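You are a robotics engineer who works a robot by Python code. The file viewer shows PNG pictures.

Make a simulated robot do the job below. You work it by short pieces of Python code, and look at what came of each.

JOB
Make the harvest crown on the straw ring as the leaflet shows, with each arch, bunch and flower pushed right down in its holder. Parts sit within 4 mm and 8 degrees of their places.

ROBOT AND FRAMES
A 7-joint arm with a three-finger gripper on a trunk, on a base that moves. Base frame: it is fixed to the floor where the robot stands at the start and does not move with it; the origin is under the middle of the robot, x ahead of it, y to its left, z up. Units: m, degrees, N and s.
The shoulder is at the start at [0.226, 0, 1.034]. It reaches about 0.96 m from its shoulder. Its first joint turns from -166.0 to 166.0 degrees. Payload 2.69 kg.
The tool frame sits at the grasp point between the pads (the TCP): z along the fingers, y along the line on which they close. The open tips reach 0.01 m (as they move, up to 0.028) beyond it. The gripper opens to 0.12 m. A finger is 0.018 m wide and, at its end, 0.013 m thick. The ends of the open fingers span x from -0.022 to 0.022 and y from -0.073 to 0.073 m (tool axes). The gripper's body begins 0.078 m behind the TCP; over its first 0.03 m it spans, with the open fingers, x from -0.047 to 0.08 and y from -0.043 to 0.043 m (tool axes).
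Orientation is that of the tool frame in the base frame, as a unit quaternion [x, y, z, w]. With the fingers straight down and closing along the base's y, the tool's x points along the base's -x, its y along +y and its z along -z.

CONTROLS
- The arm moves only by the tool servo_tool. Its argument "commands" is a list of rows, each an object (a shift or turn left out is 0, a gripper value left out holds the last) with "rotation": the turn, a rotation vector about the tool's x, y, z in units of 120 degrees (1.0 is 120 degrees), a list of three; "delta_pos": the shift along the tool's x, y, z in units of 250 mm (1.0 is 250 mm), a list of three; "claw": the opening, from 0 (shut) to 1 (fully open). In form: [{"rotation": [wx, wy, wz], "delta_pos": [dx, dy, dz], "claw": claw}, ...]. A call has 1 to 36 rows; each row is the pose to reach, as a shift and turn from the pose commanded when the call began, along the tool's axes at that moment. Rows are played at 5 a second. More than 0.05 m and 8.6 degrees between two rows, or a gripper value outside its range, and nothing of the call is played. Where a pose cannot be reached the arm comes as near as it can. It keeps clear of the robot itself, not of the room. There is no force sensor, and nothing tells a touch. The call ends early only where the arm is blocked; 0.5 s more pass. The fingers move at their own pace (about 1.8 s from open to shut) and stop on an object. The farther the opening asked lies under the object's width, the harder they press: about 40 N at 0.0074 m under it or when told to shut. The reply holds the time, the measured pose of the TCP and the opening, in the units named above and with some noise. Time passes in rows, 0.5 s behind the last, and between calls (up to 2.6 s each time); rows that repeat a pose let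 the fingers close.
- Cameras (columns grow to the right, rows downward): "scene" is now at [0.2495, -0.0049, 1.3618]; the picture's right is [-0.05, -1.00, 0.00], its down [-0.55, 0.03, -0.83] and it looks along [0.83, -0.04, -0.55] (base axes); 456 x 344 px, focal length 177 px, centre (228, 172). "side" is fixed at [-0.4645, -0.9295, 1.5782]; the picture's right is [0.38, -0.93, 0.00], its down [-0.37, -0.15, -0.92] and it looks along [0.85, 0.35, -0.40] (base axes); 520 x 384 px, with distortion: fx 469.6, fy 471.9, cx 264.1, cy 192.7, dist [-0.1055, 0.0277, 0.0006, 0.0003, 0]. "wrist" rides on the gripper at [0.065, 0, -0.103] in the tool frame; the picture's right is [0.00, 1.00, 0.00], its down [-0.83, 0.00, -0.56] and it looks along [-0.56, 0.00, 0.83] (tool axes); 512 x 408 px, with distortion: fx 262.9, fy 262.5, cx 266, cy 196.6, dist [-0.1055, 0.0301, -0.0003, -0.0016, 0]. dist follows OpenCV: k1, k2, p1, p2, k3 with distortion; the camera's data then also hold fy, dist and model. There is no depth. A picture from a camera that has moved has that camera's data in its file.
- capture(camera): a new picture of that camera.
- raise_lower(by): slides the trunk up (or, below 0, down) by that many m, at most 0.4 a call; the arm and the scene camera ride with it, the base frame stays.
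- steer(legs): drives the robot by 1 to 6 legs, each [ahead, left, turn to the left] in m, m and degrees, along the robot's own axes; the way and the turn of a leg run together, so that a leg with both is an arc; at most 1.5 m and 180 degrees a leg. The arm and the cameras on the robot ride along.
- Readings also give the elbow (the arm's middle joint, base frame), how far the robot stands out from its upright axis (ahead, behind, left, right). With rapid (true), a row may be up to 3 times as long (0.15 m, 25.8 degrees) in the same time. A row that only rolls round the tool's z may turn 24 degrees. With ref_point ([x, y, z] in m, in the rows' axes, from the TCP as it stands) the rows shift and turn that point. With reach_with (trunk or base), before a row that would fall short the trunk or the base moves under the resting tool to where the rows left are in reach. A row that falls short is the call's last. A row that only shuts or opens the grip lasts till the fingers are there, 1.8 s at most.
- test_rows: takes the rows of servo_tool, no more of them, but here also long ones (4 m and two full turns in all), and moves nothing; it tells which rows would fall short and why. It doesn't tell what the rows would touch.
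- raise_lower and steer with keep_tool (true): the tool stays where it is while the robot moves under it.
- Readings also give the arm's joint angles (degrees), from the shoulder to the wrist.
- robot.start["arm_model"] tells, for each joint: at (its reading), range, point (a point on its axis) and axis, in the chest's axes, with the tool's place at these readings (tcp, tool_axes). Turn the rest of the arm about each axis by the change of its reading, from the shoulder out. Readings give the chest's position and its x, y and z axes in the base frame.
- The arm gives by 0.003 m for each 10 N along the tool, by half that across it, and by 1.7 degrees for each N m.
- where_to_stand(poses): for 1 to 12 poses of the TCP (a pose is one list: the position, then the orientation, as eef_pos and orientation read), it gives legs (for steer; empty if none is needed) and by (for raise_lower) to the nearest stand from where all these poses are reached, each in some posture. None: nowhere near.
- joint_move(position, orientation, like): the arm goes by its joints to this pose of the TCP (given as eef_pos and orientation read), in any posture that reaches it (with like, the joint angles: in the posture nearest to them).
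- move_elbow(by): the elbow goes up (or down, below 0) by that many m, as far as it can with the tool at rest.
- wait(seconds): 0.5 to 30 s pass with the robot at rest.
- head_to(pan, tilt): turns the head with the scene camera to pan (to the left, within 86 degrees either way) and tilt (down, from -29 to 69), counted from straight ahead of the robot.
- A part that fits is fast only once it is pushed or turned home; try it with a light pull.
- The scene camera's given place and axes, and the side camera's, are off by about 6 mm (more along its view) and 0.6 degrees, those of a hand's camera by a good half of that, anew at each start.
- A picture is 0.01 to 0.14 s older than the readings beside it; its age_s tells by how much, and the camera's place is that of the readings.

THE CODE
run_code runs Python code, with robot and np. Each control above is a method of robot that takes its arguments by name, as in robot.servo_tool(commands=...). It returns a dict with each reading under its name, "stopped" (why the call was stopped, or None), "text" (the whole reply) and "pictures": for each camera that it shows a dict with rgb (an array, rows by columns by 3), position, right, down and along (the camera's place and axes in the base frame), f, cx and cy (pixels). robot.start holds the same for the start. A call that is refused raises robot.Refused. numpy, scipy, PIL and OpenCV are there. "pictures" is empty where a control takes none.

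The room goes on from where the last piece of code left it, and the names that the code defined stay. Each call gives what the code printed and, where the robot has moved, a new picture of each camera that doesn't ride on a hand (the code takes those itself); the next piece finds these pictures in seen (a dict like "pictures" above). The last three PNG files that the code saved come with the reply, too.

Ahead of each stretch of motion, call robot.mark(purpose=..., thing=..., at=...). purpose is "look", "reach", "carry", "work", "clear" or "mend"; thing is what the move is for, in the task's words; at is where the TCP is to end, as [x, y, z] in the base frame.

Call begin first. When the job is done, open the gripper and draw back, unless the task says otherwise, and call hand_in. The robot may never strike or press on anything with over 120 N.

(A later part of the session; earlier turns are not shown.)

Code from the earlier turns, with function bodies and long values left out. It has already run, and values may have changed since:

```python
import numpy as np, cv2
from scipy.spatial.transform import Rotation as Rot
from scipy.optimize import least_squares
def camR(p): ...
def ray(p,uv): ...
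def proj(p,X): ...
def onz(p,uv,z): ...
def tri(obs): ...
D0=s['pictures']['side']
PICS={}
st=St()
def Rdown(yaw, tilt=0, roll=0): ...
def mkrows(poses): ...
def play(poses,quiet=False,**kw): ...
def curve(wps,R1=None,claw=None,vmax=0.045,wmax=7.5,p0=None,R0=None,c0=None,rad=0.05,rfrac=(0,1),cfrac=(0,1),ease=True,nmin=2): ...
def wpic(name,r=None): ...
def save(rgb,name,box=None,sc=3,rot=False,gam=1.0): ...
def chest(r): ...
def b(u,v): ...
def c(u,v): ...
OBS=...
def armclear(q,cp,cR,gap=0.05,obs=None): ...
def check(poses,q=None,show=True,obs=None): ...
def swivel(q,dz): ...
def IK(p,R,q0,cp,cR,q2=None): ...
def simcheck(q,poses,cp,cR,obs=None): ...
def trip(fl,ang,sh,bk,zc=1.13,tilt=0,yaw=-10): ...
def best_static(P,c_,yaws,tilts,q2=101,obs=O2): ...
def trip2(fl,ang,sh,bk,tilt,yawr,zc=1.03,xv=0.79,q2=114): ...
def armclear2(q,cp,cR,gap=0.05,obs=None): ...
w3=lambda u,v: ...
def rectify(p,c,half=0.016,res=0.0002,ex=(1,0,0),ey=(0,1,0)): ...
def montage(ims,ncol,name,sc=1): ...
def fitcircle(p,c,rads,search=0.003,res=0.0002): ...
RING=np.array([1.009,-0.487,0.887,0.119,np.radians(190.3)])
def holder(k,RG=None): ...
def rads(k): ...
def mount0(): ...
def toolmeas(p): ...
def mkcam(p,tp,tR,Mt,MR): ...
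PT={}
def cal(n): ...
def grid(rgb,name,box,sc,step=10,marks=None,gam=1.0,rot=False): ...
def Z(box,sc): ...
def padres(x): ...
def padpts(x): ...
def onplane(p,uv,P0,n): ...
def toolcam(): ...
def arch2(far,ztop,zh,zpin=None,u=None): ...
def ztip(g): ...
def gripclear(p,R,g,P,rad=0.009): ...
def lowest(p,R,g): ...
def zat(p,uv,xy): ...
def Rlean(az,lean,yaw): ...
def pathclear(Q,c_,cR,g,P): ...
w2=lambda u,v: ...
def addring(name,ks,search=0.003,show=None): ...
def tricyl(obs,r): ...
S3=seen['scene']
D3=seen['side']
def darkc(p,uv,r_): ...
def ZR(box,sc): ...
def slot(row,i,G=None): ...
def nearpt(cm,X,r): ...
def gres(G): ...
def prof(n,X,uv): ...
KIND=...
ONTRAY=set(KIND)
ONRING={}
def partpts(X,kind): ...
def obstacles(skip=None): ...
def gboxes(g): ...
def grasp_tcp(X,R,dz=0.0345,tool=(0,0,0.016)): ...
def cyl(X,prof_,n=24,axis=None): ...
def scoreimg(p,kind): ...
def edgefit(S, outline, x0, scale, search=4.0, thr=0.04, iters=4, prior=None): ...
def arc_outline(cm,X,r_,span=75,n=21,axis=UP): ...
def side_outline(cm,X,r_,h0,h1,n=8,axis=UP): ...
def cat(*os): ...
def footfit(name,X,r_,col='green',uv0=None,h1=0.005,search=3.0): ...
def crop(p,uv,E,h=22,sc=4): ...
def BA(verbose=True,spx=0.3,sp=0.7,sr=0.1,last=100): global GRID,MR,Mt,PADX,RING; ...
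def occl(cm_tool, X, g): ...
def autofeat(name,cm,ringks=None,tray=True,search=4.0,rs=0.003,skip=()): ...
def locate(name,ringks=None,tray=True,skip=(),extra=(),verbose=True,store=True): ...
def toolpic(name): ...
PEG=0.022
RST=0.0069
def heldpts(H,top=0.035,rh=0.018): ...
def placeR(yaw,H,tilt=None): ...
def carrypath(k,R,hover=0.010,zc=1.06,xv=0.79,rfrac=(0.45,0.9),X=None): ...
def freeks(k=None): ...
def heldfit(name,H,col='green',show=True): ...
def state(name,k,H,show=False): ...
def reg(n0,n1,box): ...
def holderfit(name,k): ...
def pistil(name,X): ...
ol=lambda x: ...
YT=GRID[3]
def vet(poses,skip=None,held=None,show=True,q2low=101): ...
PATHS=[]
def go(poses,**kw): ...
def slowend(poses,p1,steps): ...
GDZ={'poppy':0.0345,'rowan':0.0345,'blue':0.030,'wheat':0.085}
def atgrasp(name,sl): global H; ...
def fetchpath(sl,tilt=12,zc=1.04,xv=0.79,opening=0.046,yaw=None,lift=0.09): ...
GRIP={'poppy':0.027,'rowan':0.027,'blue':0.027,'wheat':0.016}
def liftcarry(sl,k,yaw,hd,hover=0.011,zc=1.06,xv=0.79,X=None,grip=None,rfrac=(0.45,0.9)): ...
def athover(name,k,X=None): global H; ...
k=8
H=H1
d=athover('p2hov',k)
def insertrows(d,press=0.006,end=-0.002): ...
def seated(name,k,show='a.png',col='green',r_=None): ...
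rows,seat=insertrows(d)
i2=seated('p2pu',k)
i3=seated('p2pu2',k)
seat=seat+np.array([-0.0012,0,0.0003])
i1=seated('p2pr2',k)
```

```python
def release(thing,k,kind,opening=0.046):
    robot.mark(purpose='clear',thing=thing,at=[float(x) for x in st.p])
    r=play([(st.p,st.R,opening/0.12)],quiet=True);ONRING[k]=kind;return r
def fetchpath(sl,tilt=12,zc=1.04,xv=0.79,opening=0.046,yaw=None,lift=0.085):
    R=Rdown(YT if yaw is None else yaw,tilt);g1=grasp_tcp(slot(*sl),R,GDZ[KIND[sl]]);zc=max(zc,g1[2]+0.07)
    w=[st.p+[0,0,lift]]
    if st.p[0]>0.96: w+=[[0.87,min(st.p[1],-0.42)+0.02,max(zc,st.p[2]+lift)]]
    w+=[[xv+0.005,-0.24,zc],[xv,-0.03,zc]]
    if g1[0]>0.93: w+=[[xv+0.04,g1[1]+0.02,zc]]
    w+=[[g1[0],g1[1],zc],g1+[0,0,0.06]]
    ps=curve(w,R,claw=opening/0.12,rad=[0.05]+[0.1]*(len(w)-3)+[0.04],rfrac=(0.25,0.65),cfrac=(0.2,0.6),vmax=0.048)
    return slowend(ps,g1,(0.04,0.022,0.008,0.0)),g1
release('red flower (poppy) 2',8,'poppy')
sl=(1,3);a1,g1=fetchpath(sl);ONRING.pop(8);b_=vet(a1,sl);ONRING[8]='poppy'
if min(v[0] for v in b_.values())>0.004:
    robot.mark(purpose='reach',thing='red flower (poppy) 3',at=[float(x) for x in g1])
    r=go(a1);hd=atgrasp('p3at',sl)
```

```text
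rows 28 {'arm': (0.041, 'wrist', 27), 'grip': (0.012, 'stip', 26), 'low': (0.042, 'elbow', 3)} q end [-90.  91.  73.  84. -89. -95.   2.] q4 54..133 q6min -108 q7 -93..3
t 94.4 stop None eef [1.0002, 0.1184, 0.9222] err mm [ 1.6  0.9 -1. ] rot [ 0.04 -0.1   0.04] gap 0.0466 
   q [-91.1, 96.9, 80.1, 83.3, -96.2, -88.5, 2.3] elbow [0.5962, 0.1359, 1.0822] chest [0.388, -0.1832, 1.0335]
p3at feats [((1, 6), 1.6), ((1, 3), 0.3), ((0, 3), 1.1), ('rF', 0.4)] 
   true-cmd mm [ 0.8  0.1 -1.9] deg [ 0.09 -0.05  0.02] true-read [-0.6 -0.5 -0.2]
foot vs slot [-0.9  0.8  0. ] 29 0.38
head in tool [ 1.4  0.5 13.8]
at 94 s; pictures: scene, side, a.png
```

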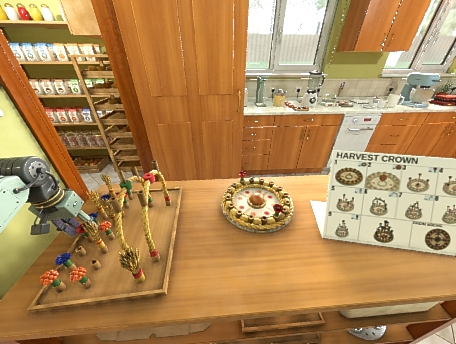

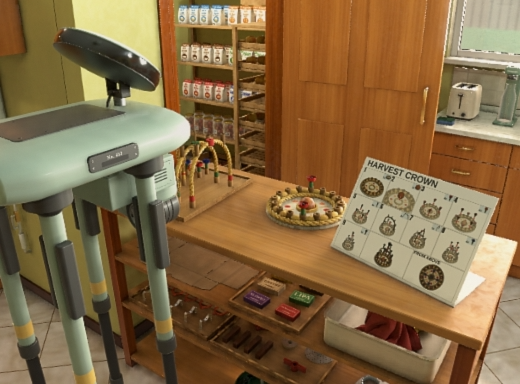

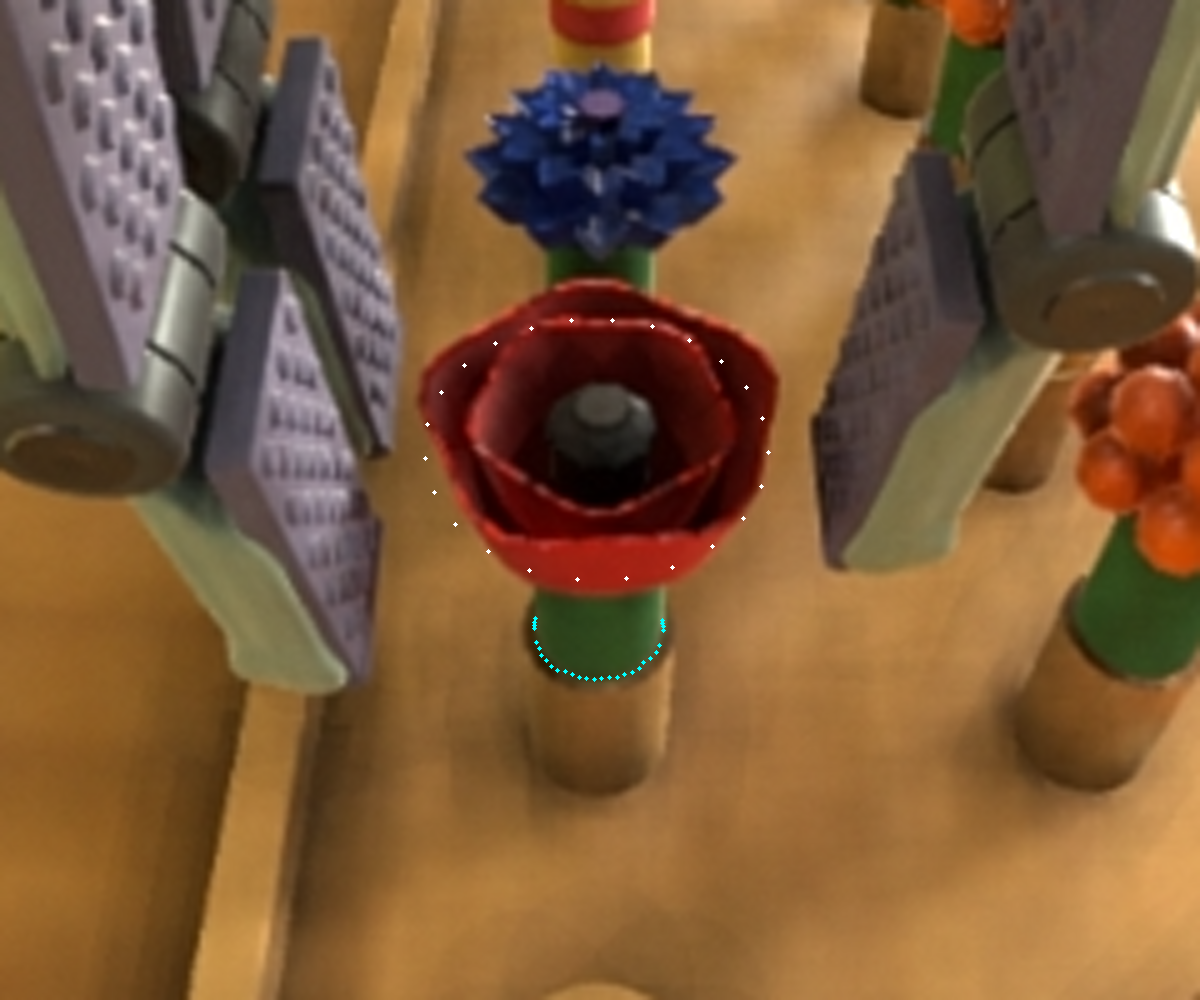

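```python
def liftcarry(sl,k,yaw,hd,hover=0.011,zc=1.06,xv=0.79,X=None,grip=None,rfrac=(0.4,0.85)):
    kind=H['kind'];cor=np.array([hd[0]*(abs(hd[0])>0.0016),hd[1]*(abs(hd[1])>0.001),0])*0.8
    g0=st.p+st.R.apply(cor);cl=(grip or GRIP[kind])/0.12;ps=[]
    H1=dict(H);H1['F']=H['F']-cor
    if np.any(cor): ps+=[(g0,st.R,st.claw)]
    ps+=[(g0,st.R,cl),(g0,st.R,cl)]+[(g0+[0,0,z],st.R,cl) for z in (0.005,0.016,0.034)]
    tilt=np.degrees(np.arccos(-st.R.apply([0,0,1])[2]));R=placeR(yaw,H1,tilt);X=holder(k) if X is None else X
    hp=X+[0,0,PEG+hover]-R.apply(H1['F']);zc=zc+GDZ[kind]-0.0345
    w=[[g0[0],g0[1],zc]]
    if g0[0]>0.95: w+=[[xv+0.03,0.085,zc]]
    w+=[[xv,-0.03,zc],[xv,-0.22,zc]]
    if hp[0]>0.96: w+=[[0.87,min(hp[1],-0.42)+0.02,zc]]
    w+=[[hp[0],hp[1],hp[2]+0.06],hp+[0,0,0.012]]
    ps+=curve(w,R,p0=ps[-1][0],c0=cl,rad=[0.04]+[0.1]*(len(w)-3)+[0.05],rfrac=rfrac,vmax=0.048)+[(hp,R,cl)]
    return ps,H1,hp
BIAS=np.array([0.0007,-0.0004,-0.0005])
def athover(name,k,X=None,col='green'):
    global H
    p=wpic(name);cm=locate(name,freeks(k),tray=False);T=cm['tool'];X=holder(k) if X is None else X
    At=H['A'];e1=np.cross([0,1,0],At);e1/=np.linalg.norm(e1);e2=np.cross(At,e1)
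    x,E1,med=heldfit(name,H);print('foot moved',(x*1000).round(2),len(E1),round(med,2),'gap',st.r['finger_gap'])
    H['F1']=H['F']+x[0]*e1+x[1]*e2
    tip=T[0]+T[1].apply(H['F1']-PEG*At);d=tip-X;err=T[0]-st.p;d2=d-0.6*(err-BIAS);print('tip-holder mm',(d*1000).round(1),'expected',(d2*1000).round(1))
    grid(p['rgb'],'a.png',(206,60,336,220),6,marks=[E1,(proj(cm,cyl(X,[(0.0109,0),(0.0055,0)])),(255,0,255)),(proj(cm,cyl(tip,[(0.0035,0)],12)),(255,255,255))],rot=True)
    save(p['rgb'],'b.png',None,1.5,rot=True);return d2
def carry(sl,k,yaw,hd,thing,name,**kw):
    global H
    a3,H1,hp=liftcarry(sl,k,yaw,hd,**kw);n0=[i for i,x in enumerate(a3) if x[0][2]>st.p[2]+0.03][0]
    b_=vet(a3[n0:],sl,heldpts(H1,GDZ[H['kind']]));t=robot.test_rows(commands=mkrows(a3))['text'];print(len(a3),t)
    if min(v[0] for v in b_.values())<0.008 or 'every row' not in t: print('NOT RUN');return None
    robot.mark(purpose='carry',thing=thing,at=[float(x) for x in hp-[0,0,0.033]])
    r=go(a3);H=H1;ONTRAY.discard(sl);return athover(name,k)
k=12;d=carry(sl,k,-10,hd,'red flower (poppy) 3','p3hov')
```

```text
rows 27 {'arm': (0.07, 'wrist', 0), 'grip': (0.028, 'dtip', 0), 'held': (0.022, '', 9), 'low': (0.073, 'wrist', 26)} q end [ -7. 106.  89.  61. -94. -92. -57.] q4 58..130 q6min -100 q7 -82..5
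31 every row is in reach
t 101.8 stop None eef [1.0375, -0.606, 0.9669] err mm [ 2.7 -0.1 -0.3] rot [ 0.06  0.29 -0.02] gap 0.0333 
   q [-6.8, 105.2, 87.8, 60.2, -92.1, -93.1, -57.0] elbow [0.8252, -0.2799, 1.1295] chest [0.3881, -0.1833, 1.0357]
p3hov feats [(7, 0.4), (13, 0.2)] 
   true-cmd mm [ 2.2 -0.9 -0.4] deg [ 0.06  0.22 -0.27] true-read [-0.2 -0.6 -0.2]
foot moved [ 0.03 -0.3 ] 29 0.29 gap 0.0333
tip-holder mm [ 2.  -1.1 10.6] expected [ 1.  -0.8 10.5]
at 102 s; pictures: scene, side, a.png, b.png
```

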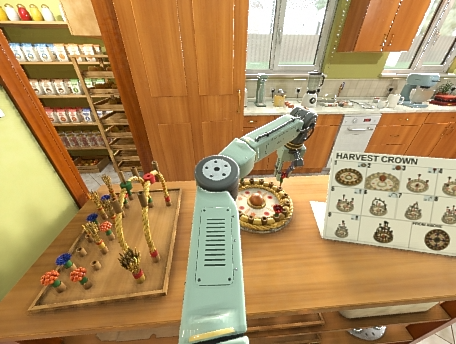

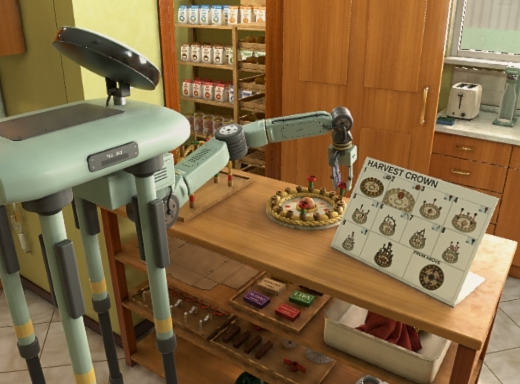

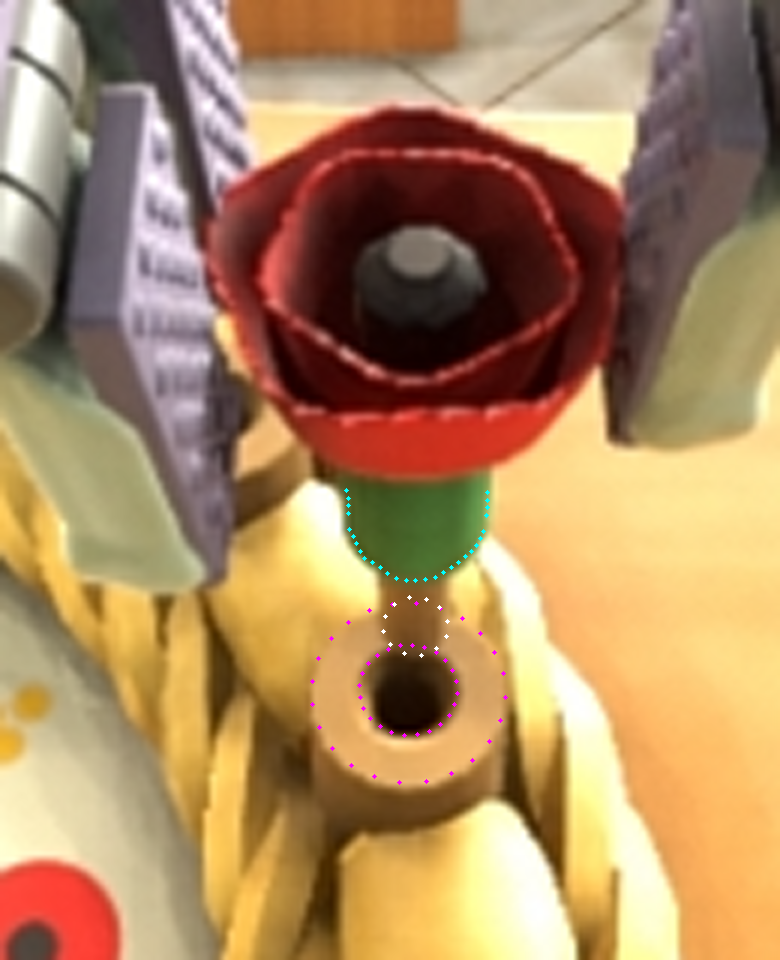

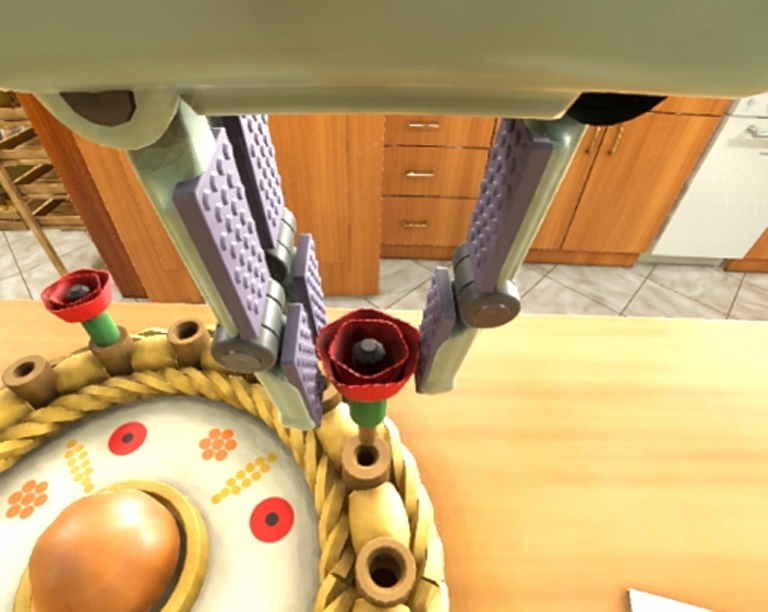

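```python
def press(d,k,thing,name,**kw):
    rows,seat=insertrows(d,press=0.0045)
    robot.mark(purpose='work',thing=thing+': press home',at=[float(x) for x in seat])
    r=play(rows,quiet=True);seated(name,k,**kw);return seat
grid(PICS['p3hov']['rgb'],'c.png',(340,0,512,130),6,rot=True)
seat=press(np.array([0.0014,-0.0009,d[2]]),k,'red flower (poppy) 3','p3pr')
```

```text
p3pr n 1 true-cmd [ 1.4 -0.1  2.9] foot by hand [0.1 0.4 1.4] foot seen at seat height [0.  0.8] 29 0.28 gap 0.0333
at 104 s; pictures: scene, side, c.png, a.png
```

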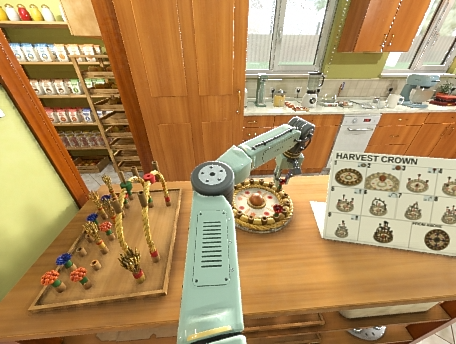

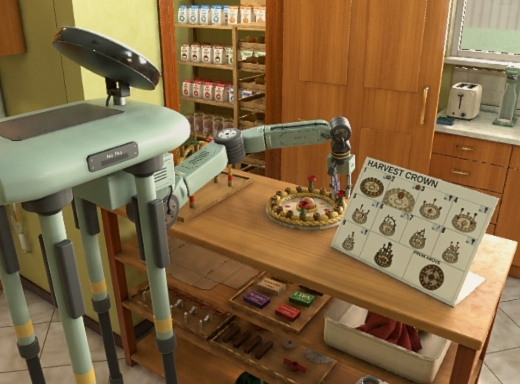

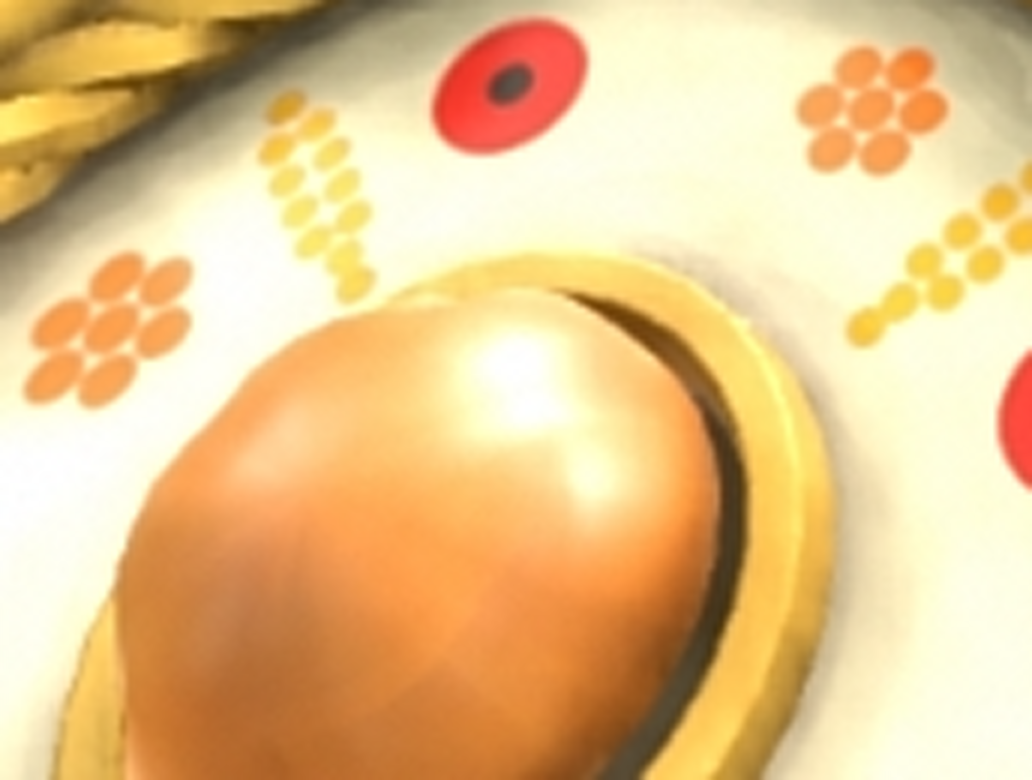

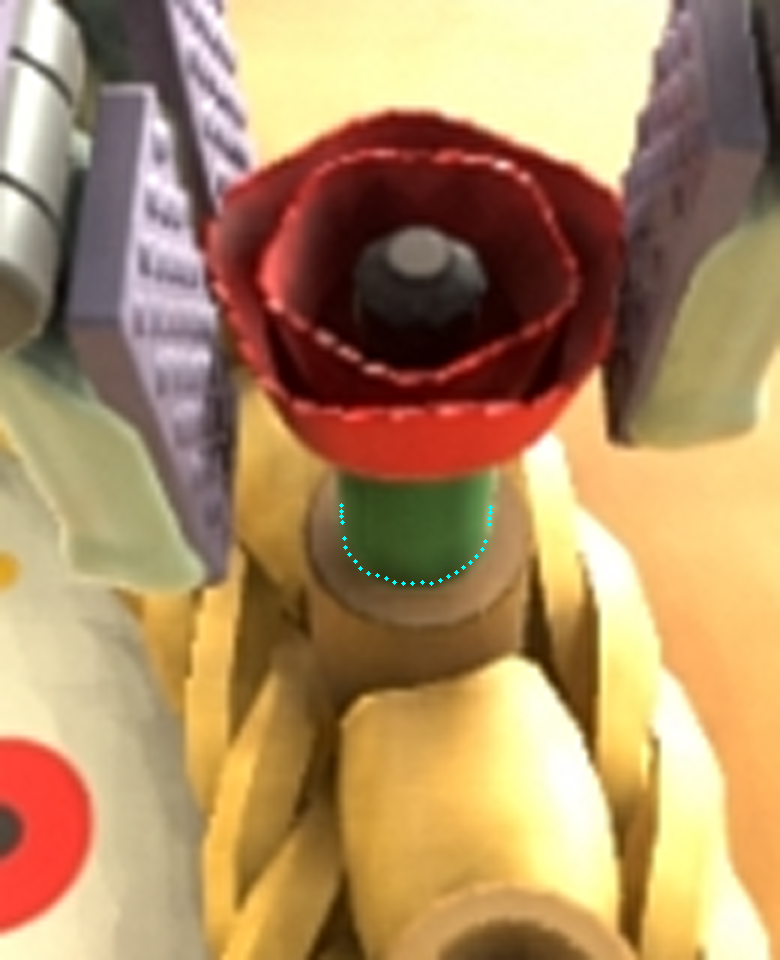

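```python
zc2=ZR((340,0,512,130),6)
sil={'p3hov':[zc2(*u) for u in [(120,575),(160,485),(250,375),(350,315),(480,292),(570,298),(660,355),(712,450),(715,560),(680,660),(610,765),(128,720)]],
     'ring5':[w3(*u) for u in [(635,495),(650,420),(700,362),(794,335),(880,362),(935,420),(953,495),(930,575),(870,632),(794,655),(715,632),(660,570)]]}
def sres(x):
    out=[]
    for n,uv in sil.items():
        cm=cal(n);v=ray(cm,np.array(uv));w=x[:3]-cm['position'];out+=list(np.linalg.norm(w-(v@w)[:,None]*v,axis=1)-x[3])
    return np.array(out)*1000
o=least_squares(sres,[1.0145,-0.4878,0.868,0.028],x_scale=1e-3);print('ball-centre mm',((o.x[:2]-RING[:2])*1000).round(1),o.x[2:],o.fun.round(1))
release('red flower (poppy) 3',12,'poppy')
sl=(0,6);a1,g1=fetchpath(sl);ONRING.pop(12);b_=vet(a1,sl);ONRING[12]='poppy';print(robot.test_rows(commands=mkrows(a1))['text'])
```

```text
ball-centre mm [ 1.  -1.1] [0.8662 0.028 ] [ 0.5  0.4  0.4 -0.  -0.7  0.2  0.5  0.5  0.3  0.1  0.7 -0.4 -0.2  0.1 -0.  -0.6 -0.7 -0.2 -0.1 -0.1 -0.2  0.4  0.  -0.9]
rows 31 {'arm': (0.033, 'wrist', 29), 'grip': (0.011, 'dtip', 29), 'low': (0.056, 'wrist', 22)} q end [-65.  94.  77.  59. -87. -92.   1.] q4 52..133 q6min -108 q7 -84..4
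every row is in reach
at 105 s; pictures: scene, side
```

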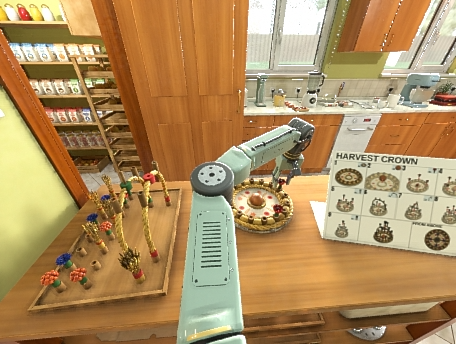

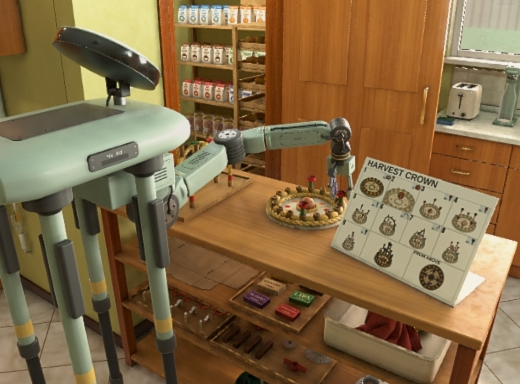

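```python
robot.mark(purpose='reach',thing='red flower (poppy) 4',at=[float(x) for x in g1])
r=go(a1);hd=atgrasp('p4at',sl);save(PICS['p4at']['rgb'],'b.png',None,1.5,rot=True)
for yw in (30,50,70):
    a3,H1,hp=liftcarry(sl,4,yw,hd);vet(a3[5:],sl,heldpts(H1));print(len(a3))
```

```text
t 111.3 stop None eef [1.1359, 0.0318, 0.923] err mm [ 0.2  1.7 -0.2] rot [ 0.15 -0.11  0.05] gap 0.0462 
   q [-65.6, 97.4, 82.3, 59.5, -92.6, -88.2, 1.2] elbow [0.7334, 0.0547, 1.085] chest [0.3891, -0.1837, 1.036]
p4at feats [((1, 6), 0.8), ((0, 6), 0.7), ('gF', 0.3)] 
   true-cmd mm [ 0.1  0.1 -0.9] deg [ 0.12 -0.12 -0.03] true-read [-0.7 -0.6 -0.2]
foot vs slot [-0.7  0.2  0. ] 29 0.3
head in tool [ 0.7 -0.1 14.9]
rows 24 {'arm': (0.049, 'wrist', 0), 'grip': (0.028, 'dkn', 0), 'low': (0.028, 'elbow', 21), 'held': (0.011, '', 6)} q end [-43. 109.  82.  98. -98. -97. -99.] q4 48..131 q6min -104 q7 -111..6
29
rows 24 {'arm': (0.05, 'wrist', 0), 'grip': (0.028, 'dkn', 0), 'low': (0.024, 'elbow', 23), 'held': (0.011, '', 6)} q end [ -40.  109.   83.   95.  -99. -101. -118.] q4 48..131 q6min -107 q7 -130..6
29
rows 26 {'arm': (0.048, 'wrist', 0), 'grip': (0.027, 'dkn', 0), 'low': (0.048, 'wrist', 0), 'held': (0.005, '', 6)} q end [ -38.  111.   86.   91. -102. -102. -136.] q4 49..130 q6min -109 q7 -147..5
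31
at 111 s; pictures: scene, side, a.png, b.png
```

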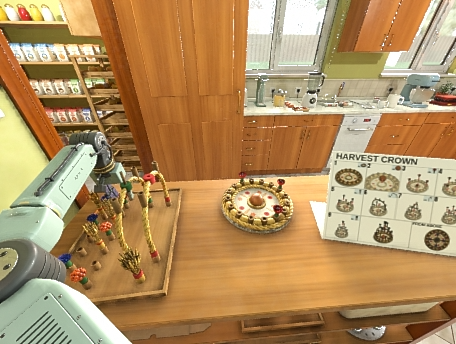

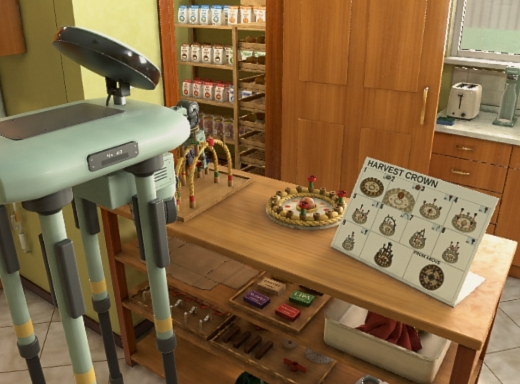

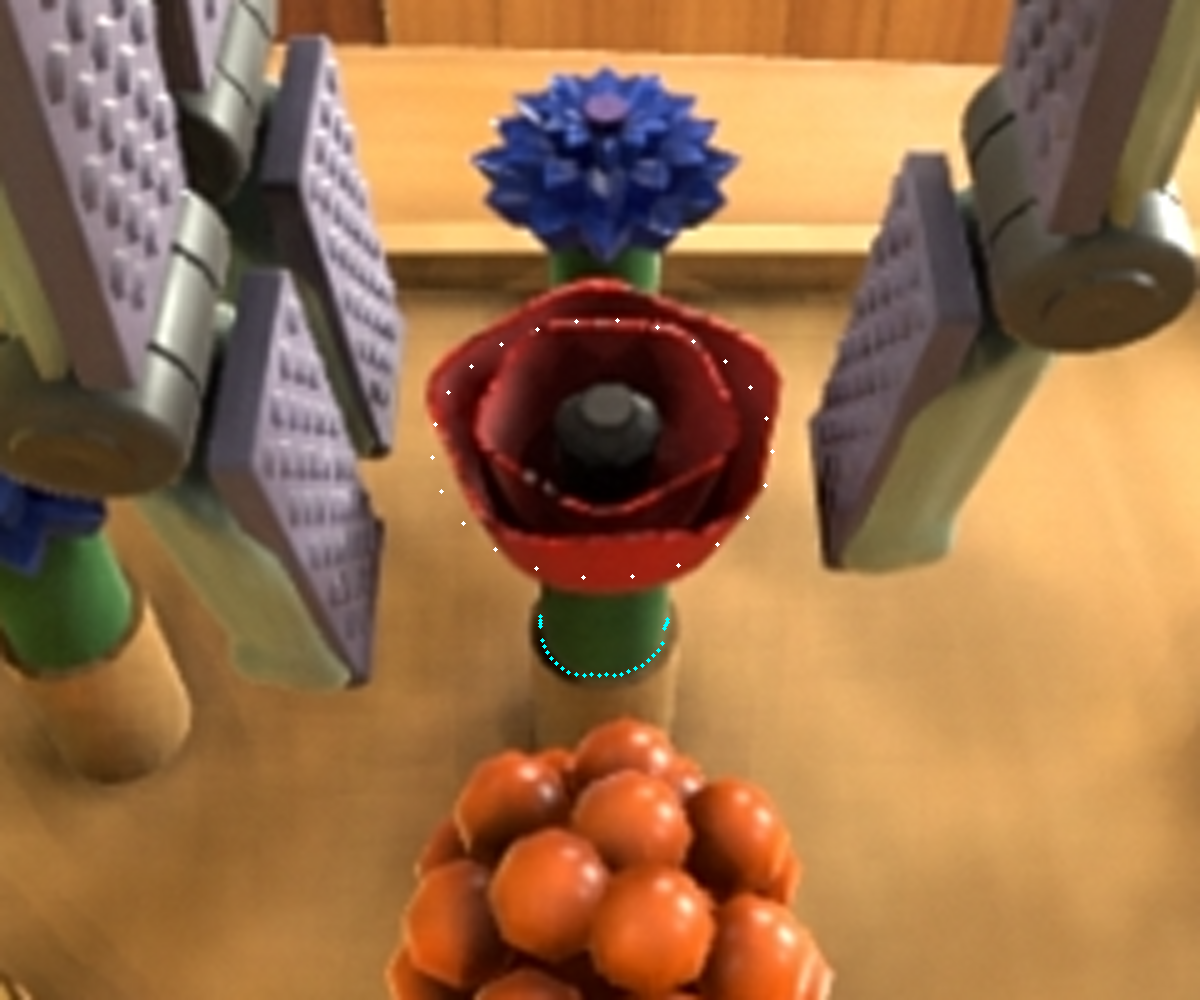

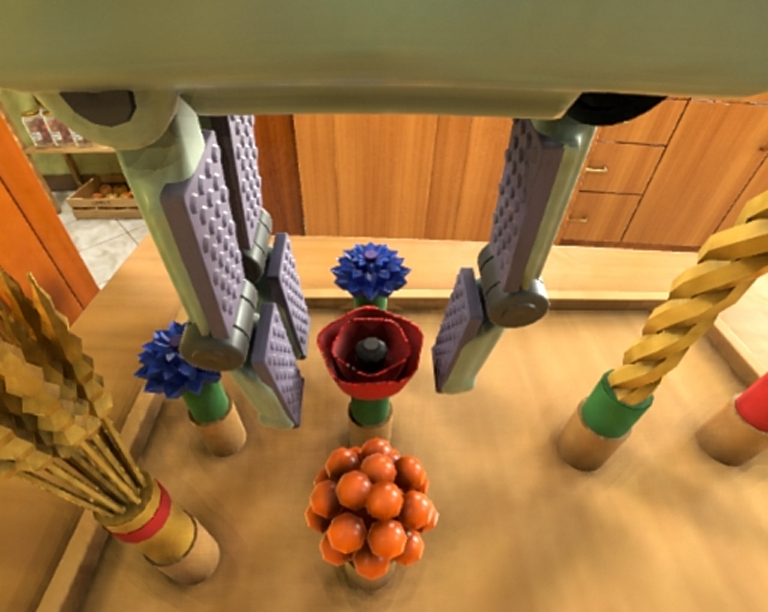

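```python
def seatclear(k,yaws,H,q2=102,tilt=12,X=None):
    cp,cR=chest(st.r);P=np.vstack([OBS[n] for n in('red','green') if n in OBS])
    for yw in yaws:
        R=placeR(yw,H,tilt);pp=(holder(k) if X is None else X)-R.apply(H['F'])
        q,e=IK(pp,R,[-30,q2,85,80,-95,-95,np.clip(-yw-60,-160,160)],cp,cR,q2);d,el=armclear2(q,cp,cR,0.046,{'a':P});gc=gripclear(pp,R,0.046,obstacles(k),0.008);kk=min(gc,key=gc.get)
        print(k,yw,round(e,2),q.round(0),{n:d[n] for n in('upper','elbow','fore')},kk,round(gc[kk],3))
seatclear(4,(10,30,45,60,75,90),H)
```

```text
4 10 0.0 [-46. 102.  80. 103. -92. -95. -81.] {'upper': 0.106, 'elbow': 0.054, 'fore': 0.033} body 0.109
4 30 0.0 [ -43.  102.   81.  100.  -92.  -99. -101.] {'upper': 0.095, 'elbow': 0.04, 'fore': 0.029} cam 0.095
4 45 0.0 [ -41.  102.   82.   98.  -92. -102. -115.] {'upper': 0.086, 'elbow': 0.032, 'fore': 0.027} cam 0.091
4 60 0.0 [ -39.  102.   82.   95.  -93. -105. -129.] {'upper': 0.078, 'elbow': 0.026, 'fore': 0.024} cam 0.092
4 75 0.0 [ -37.  102.   83.   92.  -95. -107. -143.] {'upper': 0.072, 'elbow': 0.022, 'fore': 0.022} cam 0.092
4 90 0.0 [ -36.  102.   83.   88.  -97. -108. -156.] {'upper': 0.068, 'elbow': 0.02, 'fore': 0.021} cam 0.103
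at 111 s; pictures: none, as the robot has not moved
```

```python
seatclear(4,(-25,-10),H)
k=4;d=carry(sl,k,-9,hd,'red flower (poppy) 4','p4hov',zc=1.072)
```

```text
4 -25 0.0 [-50. 102.  80. 104. -96. -88. -44.] {'upper': 0.121, 'elbow': 0.067, 'fore': 0.035} skn 0.109
4 -10 0.0 [-48. 102.  80. 104. -93. -91. -60.] {'upper': 0.115, 'elbow': 0.062, 'fore': 0.035} skn 0.109
rows 25 {'arm': (0.039, 'wrist', 0), 'grip': (0.019, 'dlk', 0), 'held': (0.018, '', 7), 'low': (0.038, 'fore', 24)} q end [-49. 108.  80. 102. -99. -89. -60.] q4 48..129 q6min -104 q7 -70..6
29 every row is in reach
t 118.1 stop None eef [0.9905, -0.3722, 0.9681] err mm [ 0.3 -2.8 -0.1] rot [ 0.14  0.   -0.09] gap 0.0266 
   q [-47.7, 104.8, 77.8, 101.7, -96.3, -92.8, -60.3] elbow [0.7934, -0.0422, 1.1355] chest [0.388, -0.1824, 1.0364]
p4hov feats [(3, 0.3), (5, 0.2), (6, 0.2), (10, 0.1), (11, 0.1)] 
   true-cmd mm [ 0.5 -1.3  0.2] deg [ 0.12  0.01 -0.09] true-read [-0.3  1.   0.5]
foot moved [-2.82  3.39] 12 0.92 gap 0.0266
tip-holder mm [-1.8  2.6 11.2] expected [-1.6  3.2 10.8]
at 118 s; pictures: scene, side, a.png, b.png
```

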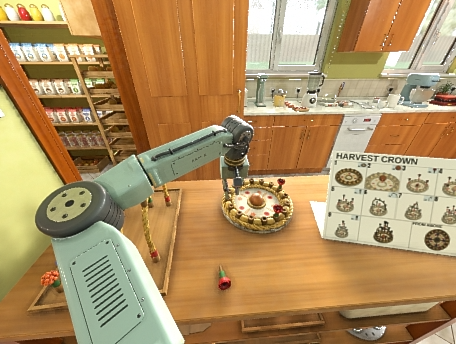

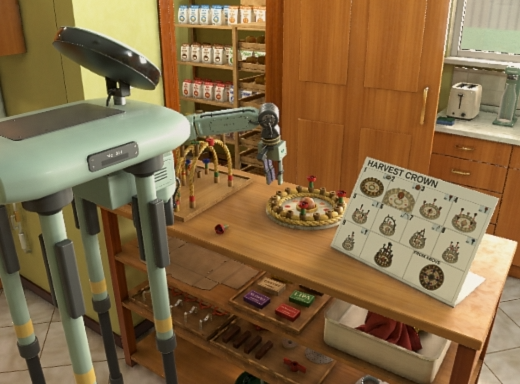

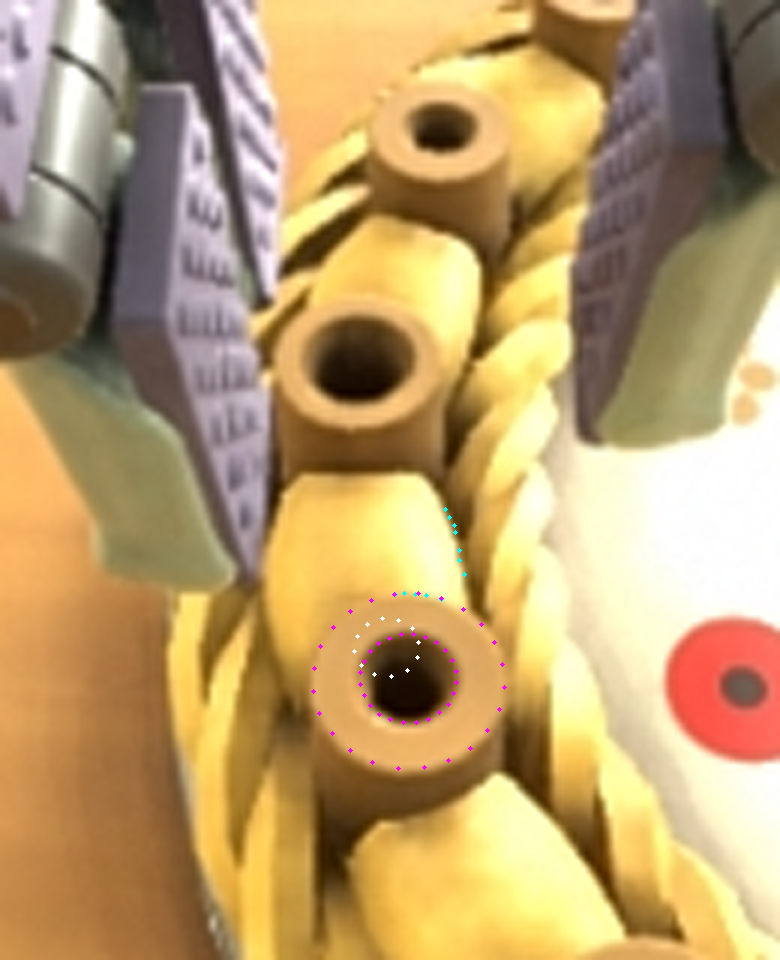

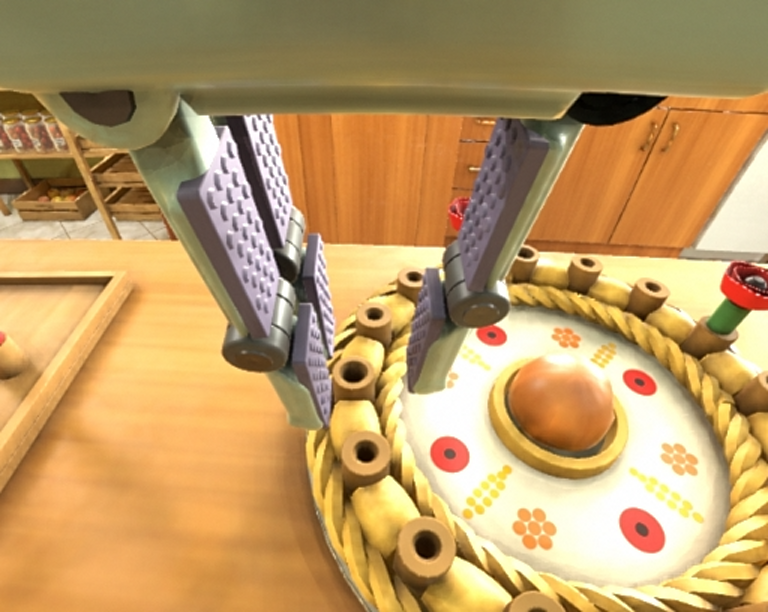

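```python
S4=seen['scene'];D4=seen['side']
grid(S4['rgb'],'a.png',(200,255,250,305),18)
grid(D4['rgb'],'b.png',(200,210,245,248),20)
montage([grid(D4['rgb'],None,(165,125,260,225),8),grid(D3['rgb'],None,(165,125,260,225),8)],2,'c.png')
print(PATHS[-1][3],[ (x[0].round(3).tolist()) for x in PATHS[-1][2]])
```

```text
[-47.7, 104.8, 77.8, 101.7, -96.3, -92.8, -60.3] [[1.136, 0.03, 0.923], [1.136, 0.03, 0.923], [1.136, 0.03, 0.928], [1.136, 0.03, 0.939], [1.136, 0.03, 0.957], [1.136, 0.03, 0.981], [1.136, 0.03, 1.029], [1.115, 0.034, 1.069], [1.069, 0.042, 1.072], [1.021, 0.05, 1.072], [0.974, 0.058, 1.072], [0.927, 0.066, 1.072], [0.879, 0.072, 1.072], [0.833, 0.063, 1.072], [0.805, 0.026, 1.072], [0.796, -0.021, 1.072], [0.792, -0.069, 1.072], [0.79, -0.117, 1.072], [0.792, -0.165, 1.072], [0.799, -0.212, 1.072], [0.811, -0.259, 1.072], [0.827, -0.303, 1.072], [0.85, -0.346, 1.071], [0.883, -0.379, 1.065], [0.927, -0.385, 1.051], [0.969, -0.375, 1.031], [0.989, -0.37, 0.999], [0.99, -0.369, 0.98], [0.99, -0.369, 0.968]]
at 118 s; pictures: a.png, b.png, c.png
```

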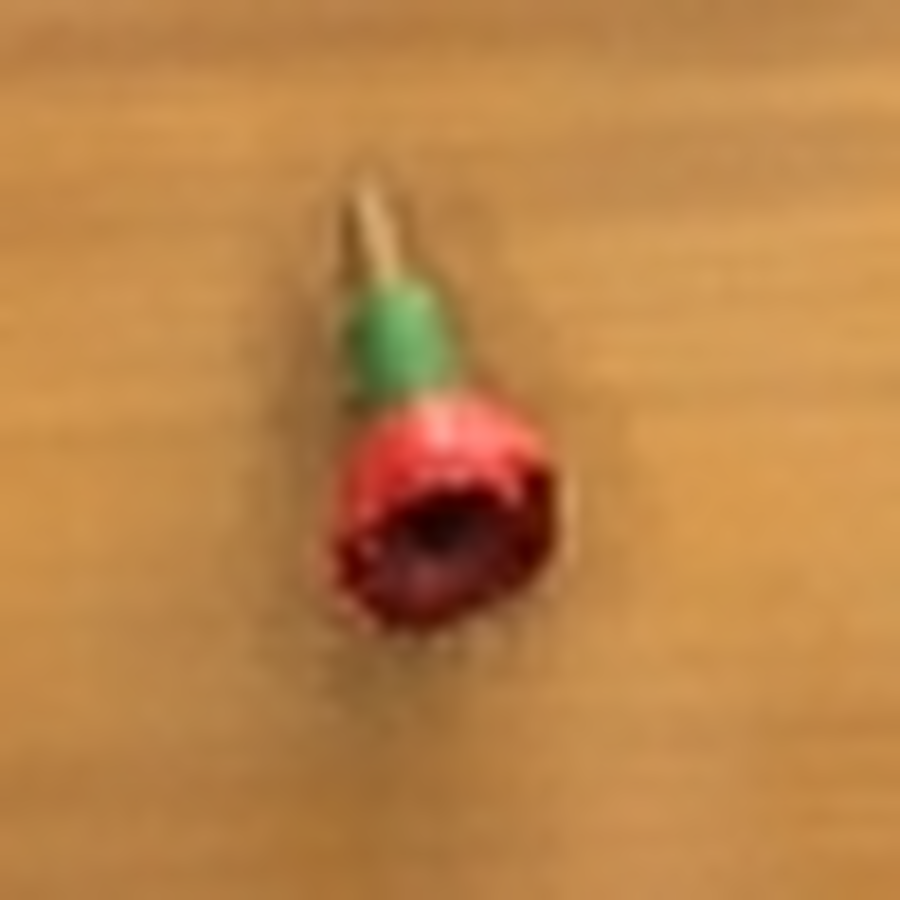

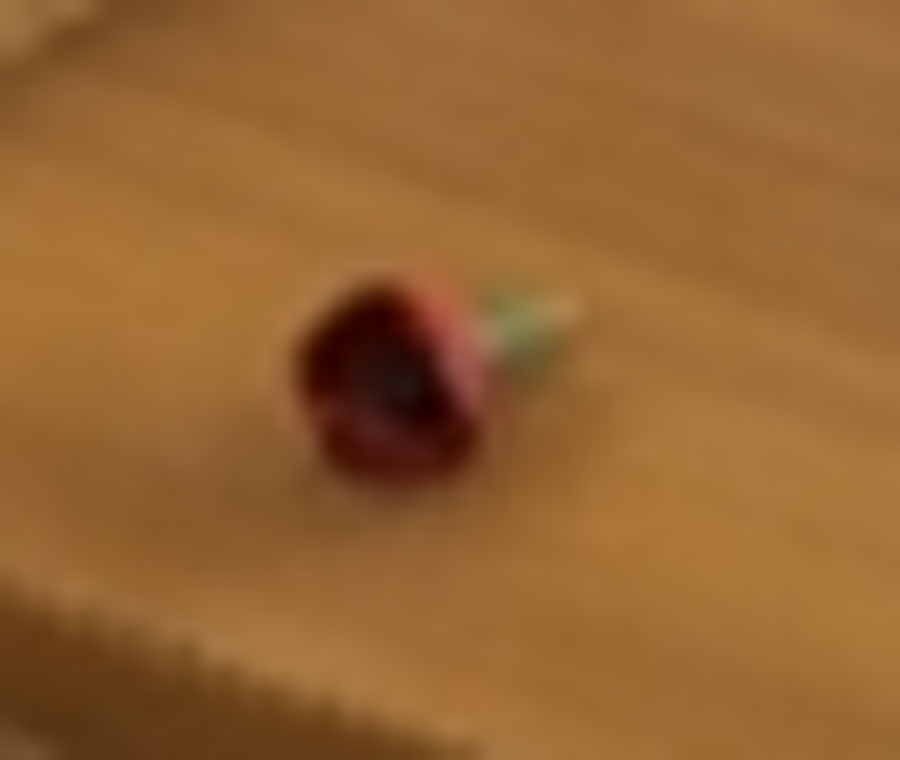

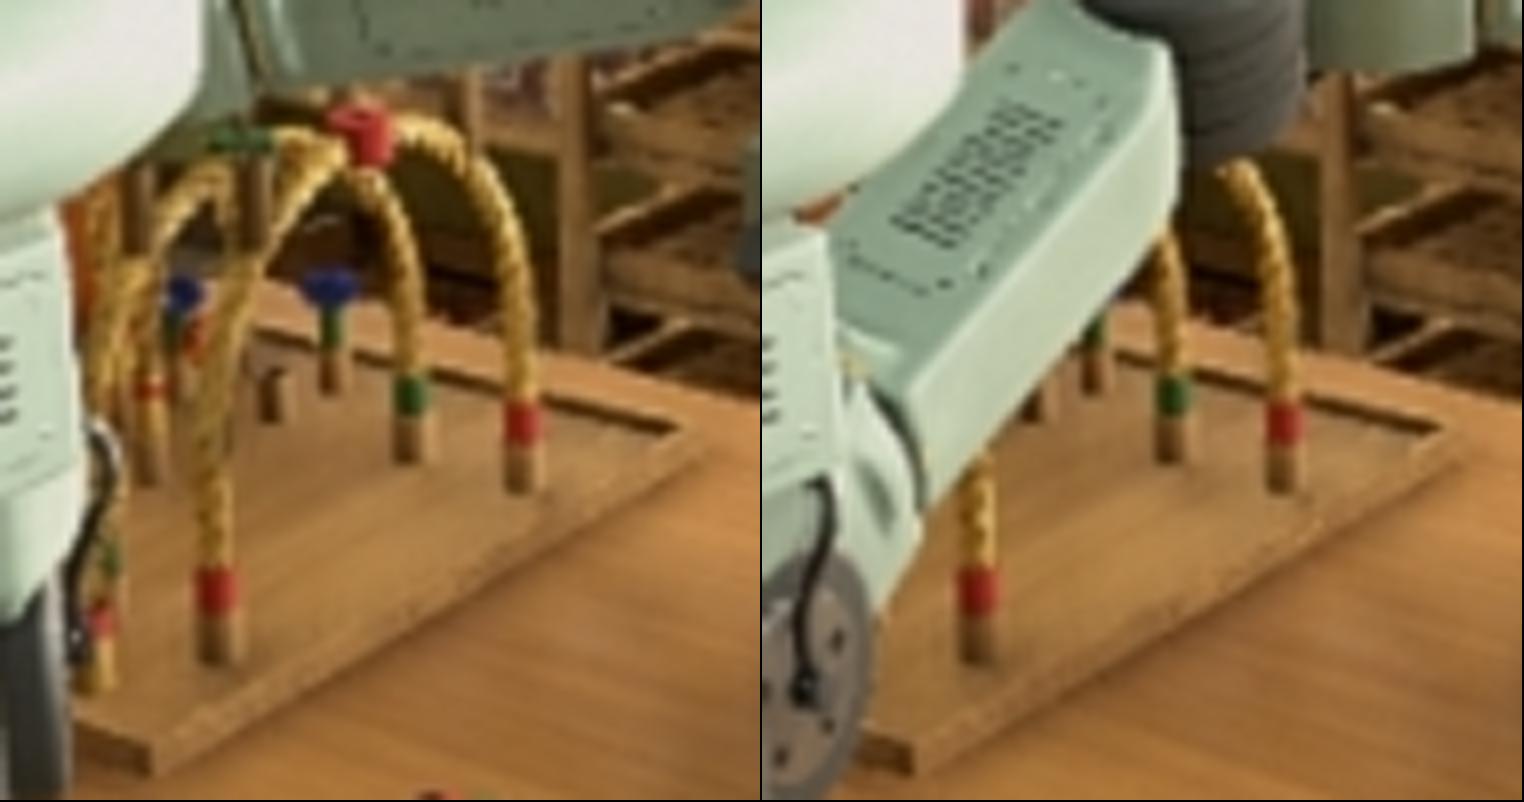

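```python
def fixcam(p,obs,s3=0.006,sr=0.6):
    R0=Rot.from_matrix(camR(p))
    def mk(x):
        q=dict(p);q['position']=np.array(p['position'])+x[:3]*1e-3;q['right'],q['down'],q['along']=(Rot.from_rotvec(np.radians(x[3:]))*R0).as_matrix().T;return q
    X=np.array([o[0] for o in obs]);uv=np.array([o[1] for o in obs])
    o=least_squares(lambda x:np.r_[((proj(mk(x),X)-uv)/0.4).ravel(),x[:3]/(s3*1000),x[3:]/sr],np.zeros(6),loss='soft_l1');print(o.x.round(2),'rms px',np.sqrt(np.mean((o.fun[:-6]*0.4)**2)).round(2));return mk(o.x),o.x
zS=Z((30,160,180,315),8)
obsS=[(nearpt(S3,PT['rN'],0.009),zS(1000,778)),(nearpt(S3,PT['rF'],0.009),zS(1102,333)),(nearpt(S3,PT['gF'],0.009),zS(965,342)),(nearpt(S3,slot(0,0),0.007),zS(437,987)),(nearpt(S3,slot(1,0),0.007),zS(222,1010)),(nearpt(S3,slot(0,1),0.007),zS(517,835)),(nearpt(S3,slot(1,1),0.007),zS(320,852)),(nearpt(S3,slot(0,3),0.007),zS(636,598))]
cS,xS=fixcam(S3,obsS)
grid(S4['rgb'],'a.png',(215,175,300,240),14,marks=[proj(cS,holder(range(16)))])
obsD=[(nearpt(D0,PT['rN'],0.009),b(410,409)),(nearpt(D0,PT['rF'],0.009),b(600,303)),(nearpt(D0,PT['gF'],0.009),b(532,287)),(nearpt(D0,slot(0,0),0.007),b(193,385)),(nearpt(D0,slot(1,0),0.007),b(131,367)),(nearpt(D0,slot(0,1),0.007),b(239,363)),(nearpt(D0,slot(0,7),0.007),b(483,244)),(PT['dot4'],b(888,433)),(PT['dot8'],b(995,402)),(PT['dot12'],b(1081,450))]
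cD,xD=fixcam(D0,obsD)
za=Z((200,255),18);zb=Z((200,210),20)
def recam(p,x):
    q=dict(p);q['position']=np.array(p['position'])+x[:3]*1e-3;q['right'],q['down'],q['along']=(Rot.from_rotvec(np.radians(x[3:]))*Rot.from_matrix(camR(p))).as_matrix().T;return q
cS4=recam(S4,xS)
print('pistil',tri([(cS4,za(440,545)),(cD,zb(385,385))]),'stem foot',tri([(cS4,za(392,290)),(cD,zb(545,312))]),onz(cS4,za(450,545),0.857),onz(cS4,za(392,295),0.8475),onz(cS4,za(362,185),0.843))
```

```text
[ 9.86  1.05 -2.23 -0.34 -0.46  0.24] rms px 0.19
[-3.59 -2.19  1.01 -0.08  0.08  0.05] rms px 0.14
pistil (array([ 0.7405, -0.2727,  0.8559]), [array([ 0.1, -0.2]), array([-0.2,  0.1])]) stem foot (array([ 0.7841, -0.2778,  0.8483]), [array([ 0.5, -1. ]), array([-0.7,  0.4])]) [ 0.7391 -0.2735  0.857 ] [ 0.7814 -0.2755  0.8475] [ 0.8025 -0.2758  0.843 ]
at 118 s; pictures: a.png
```

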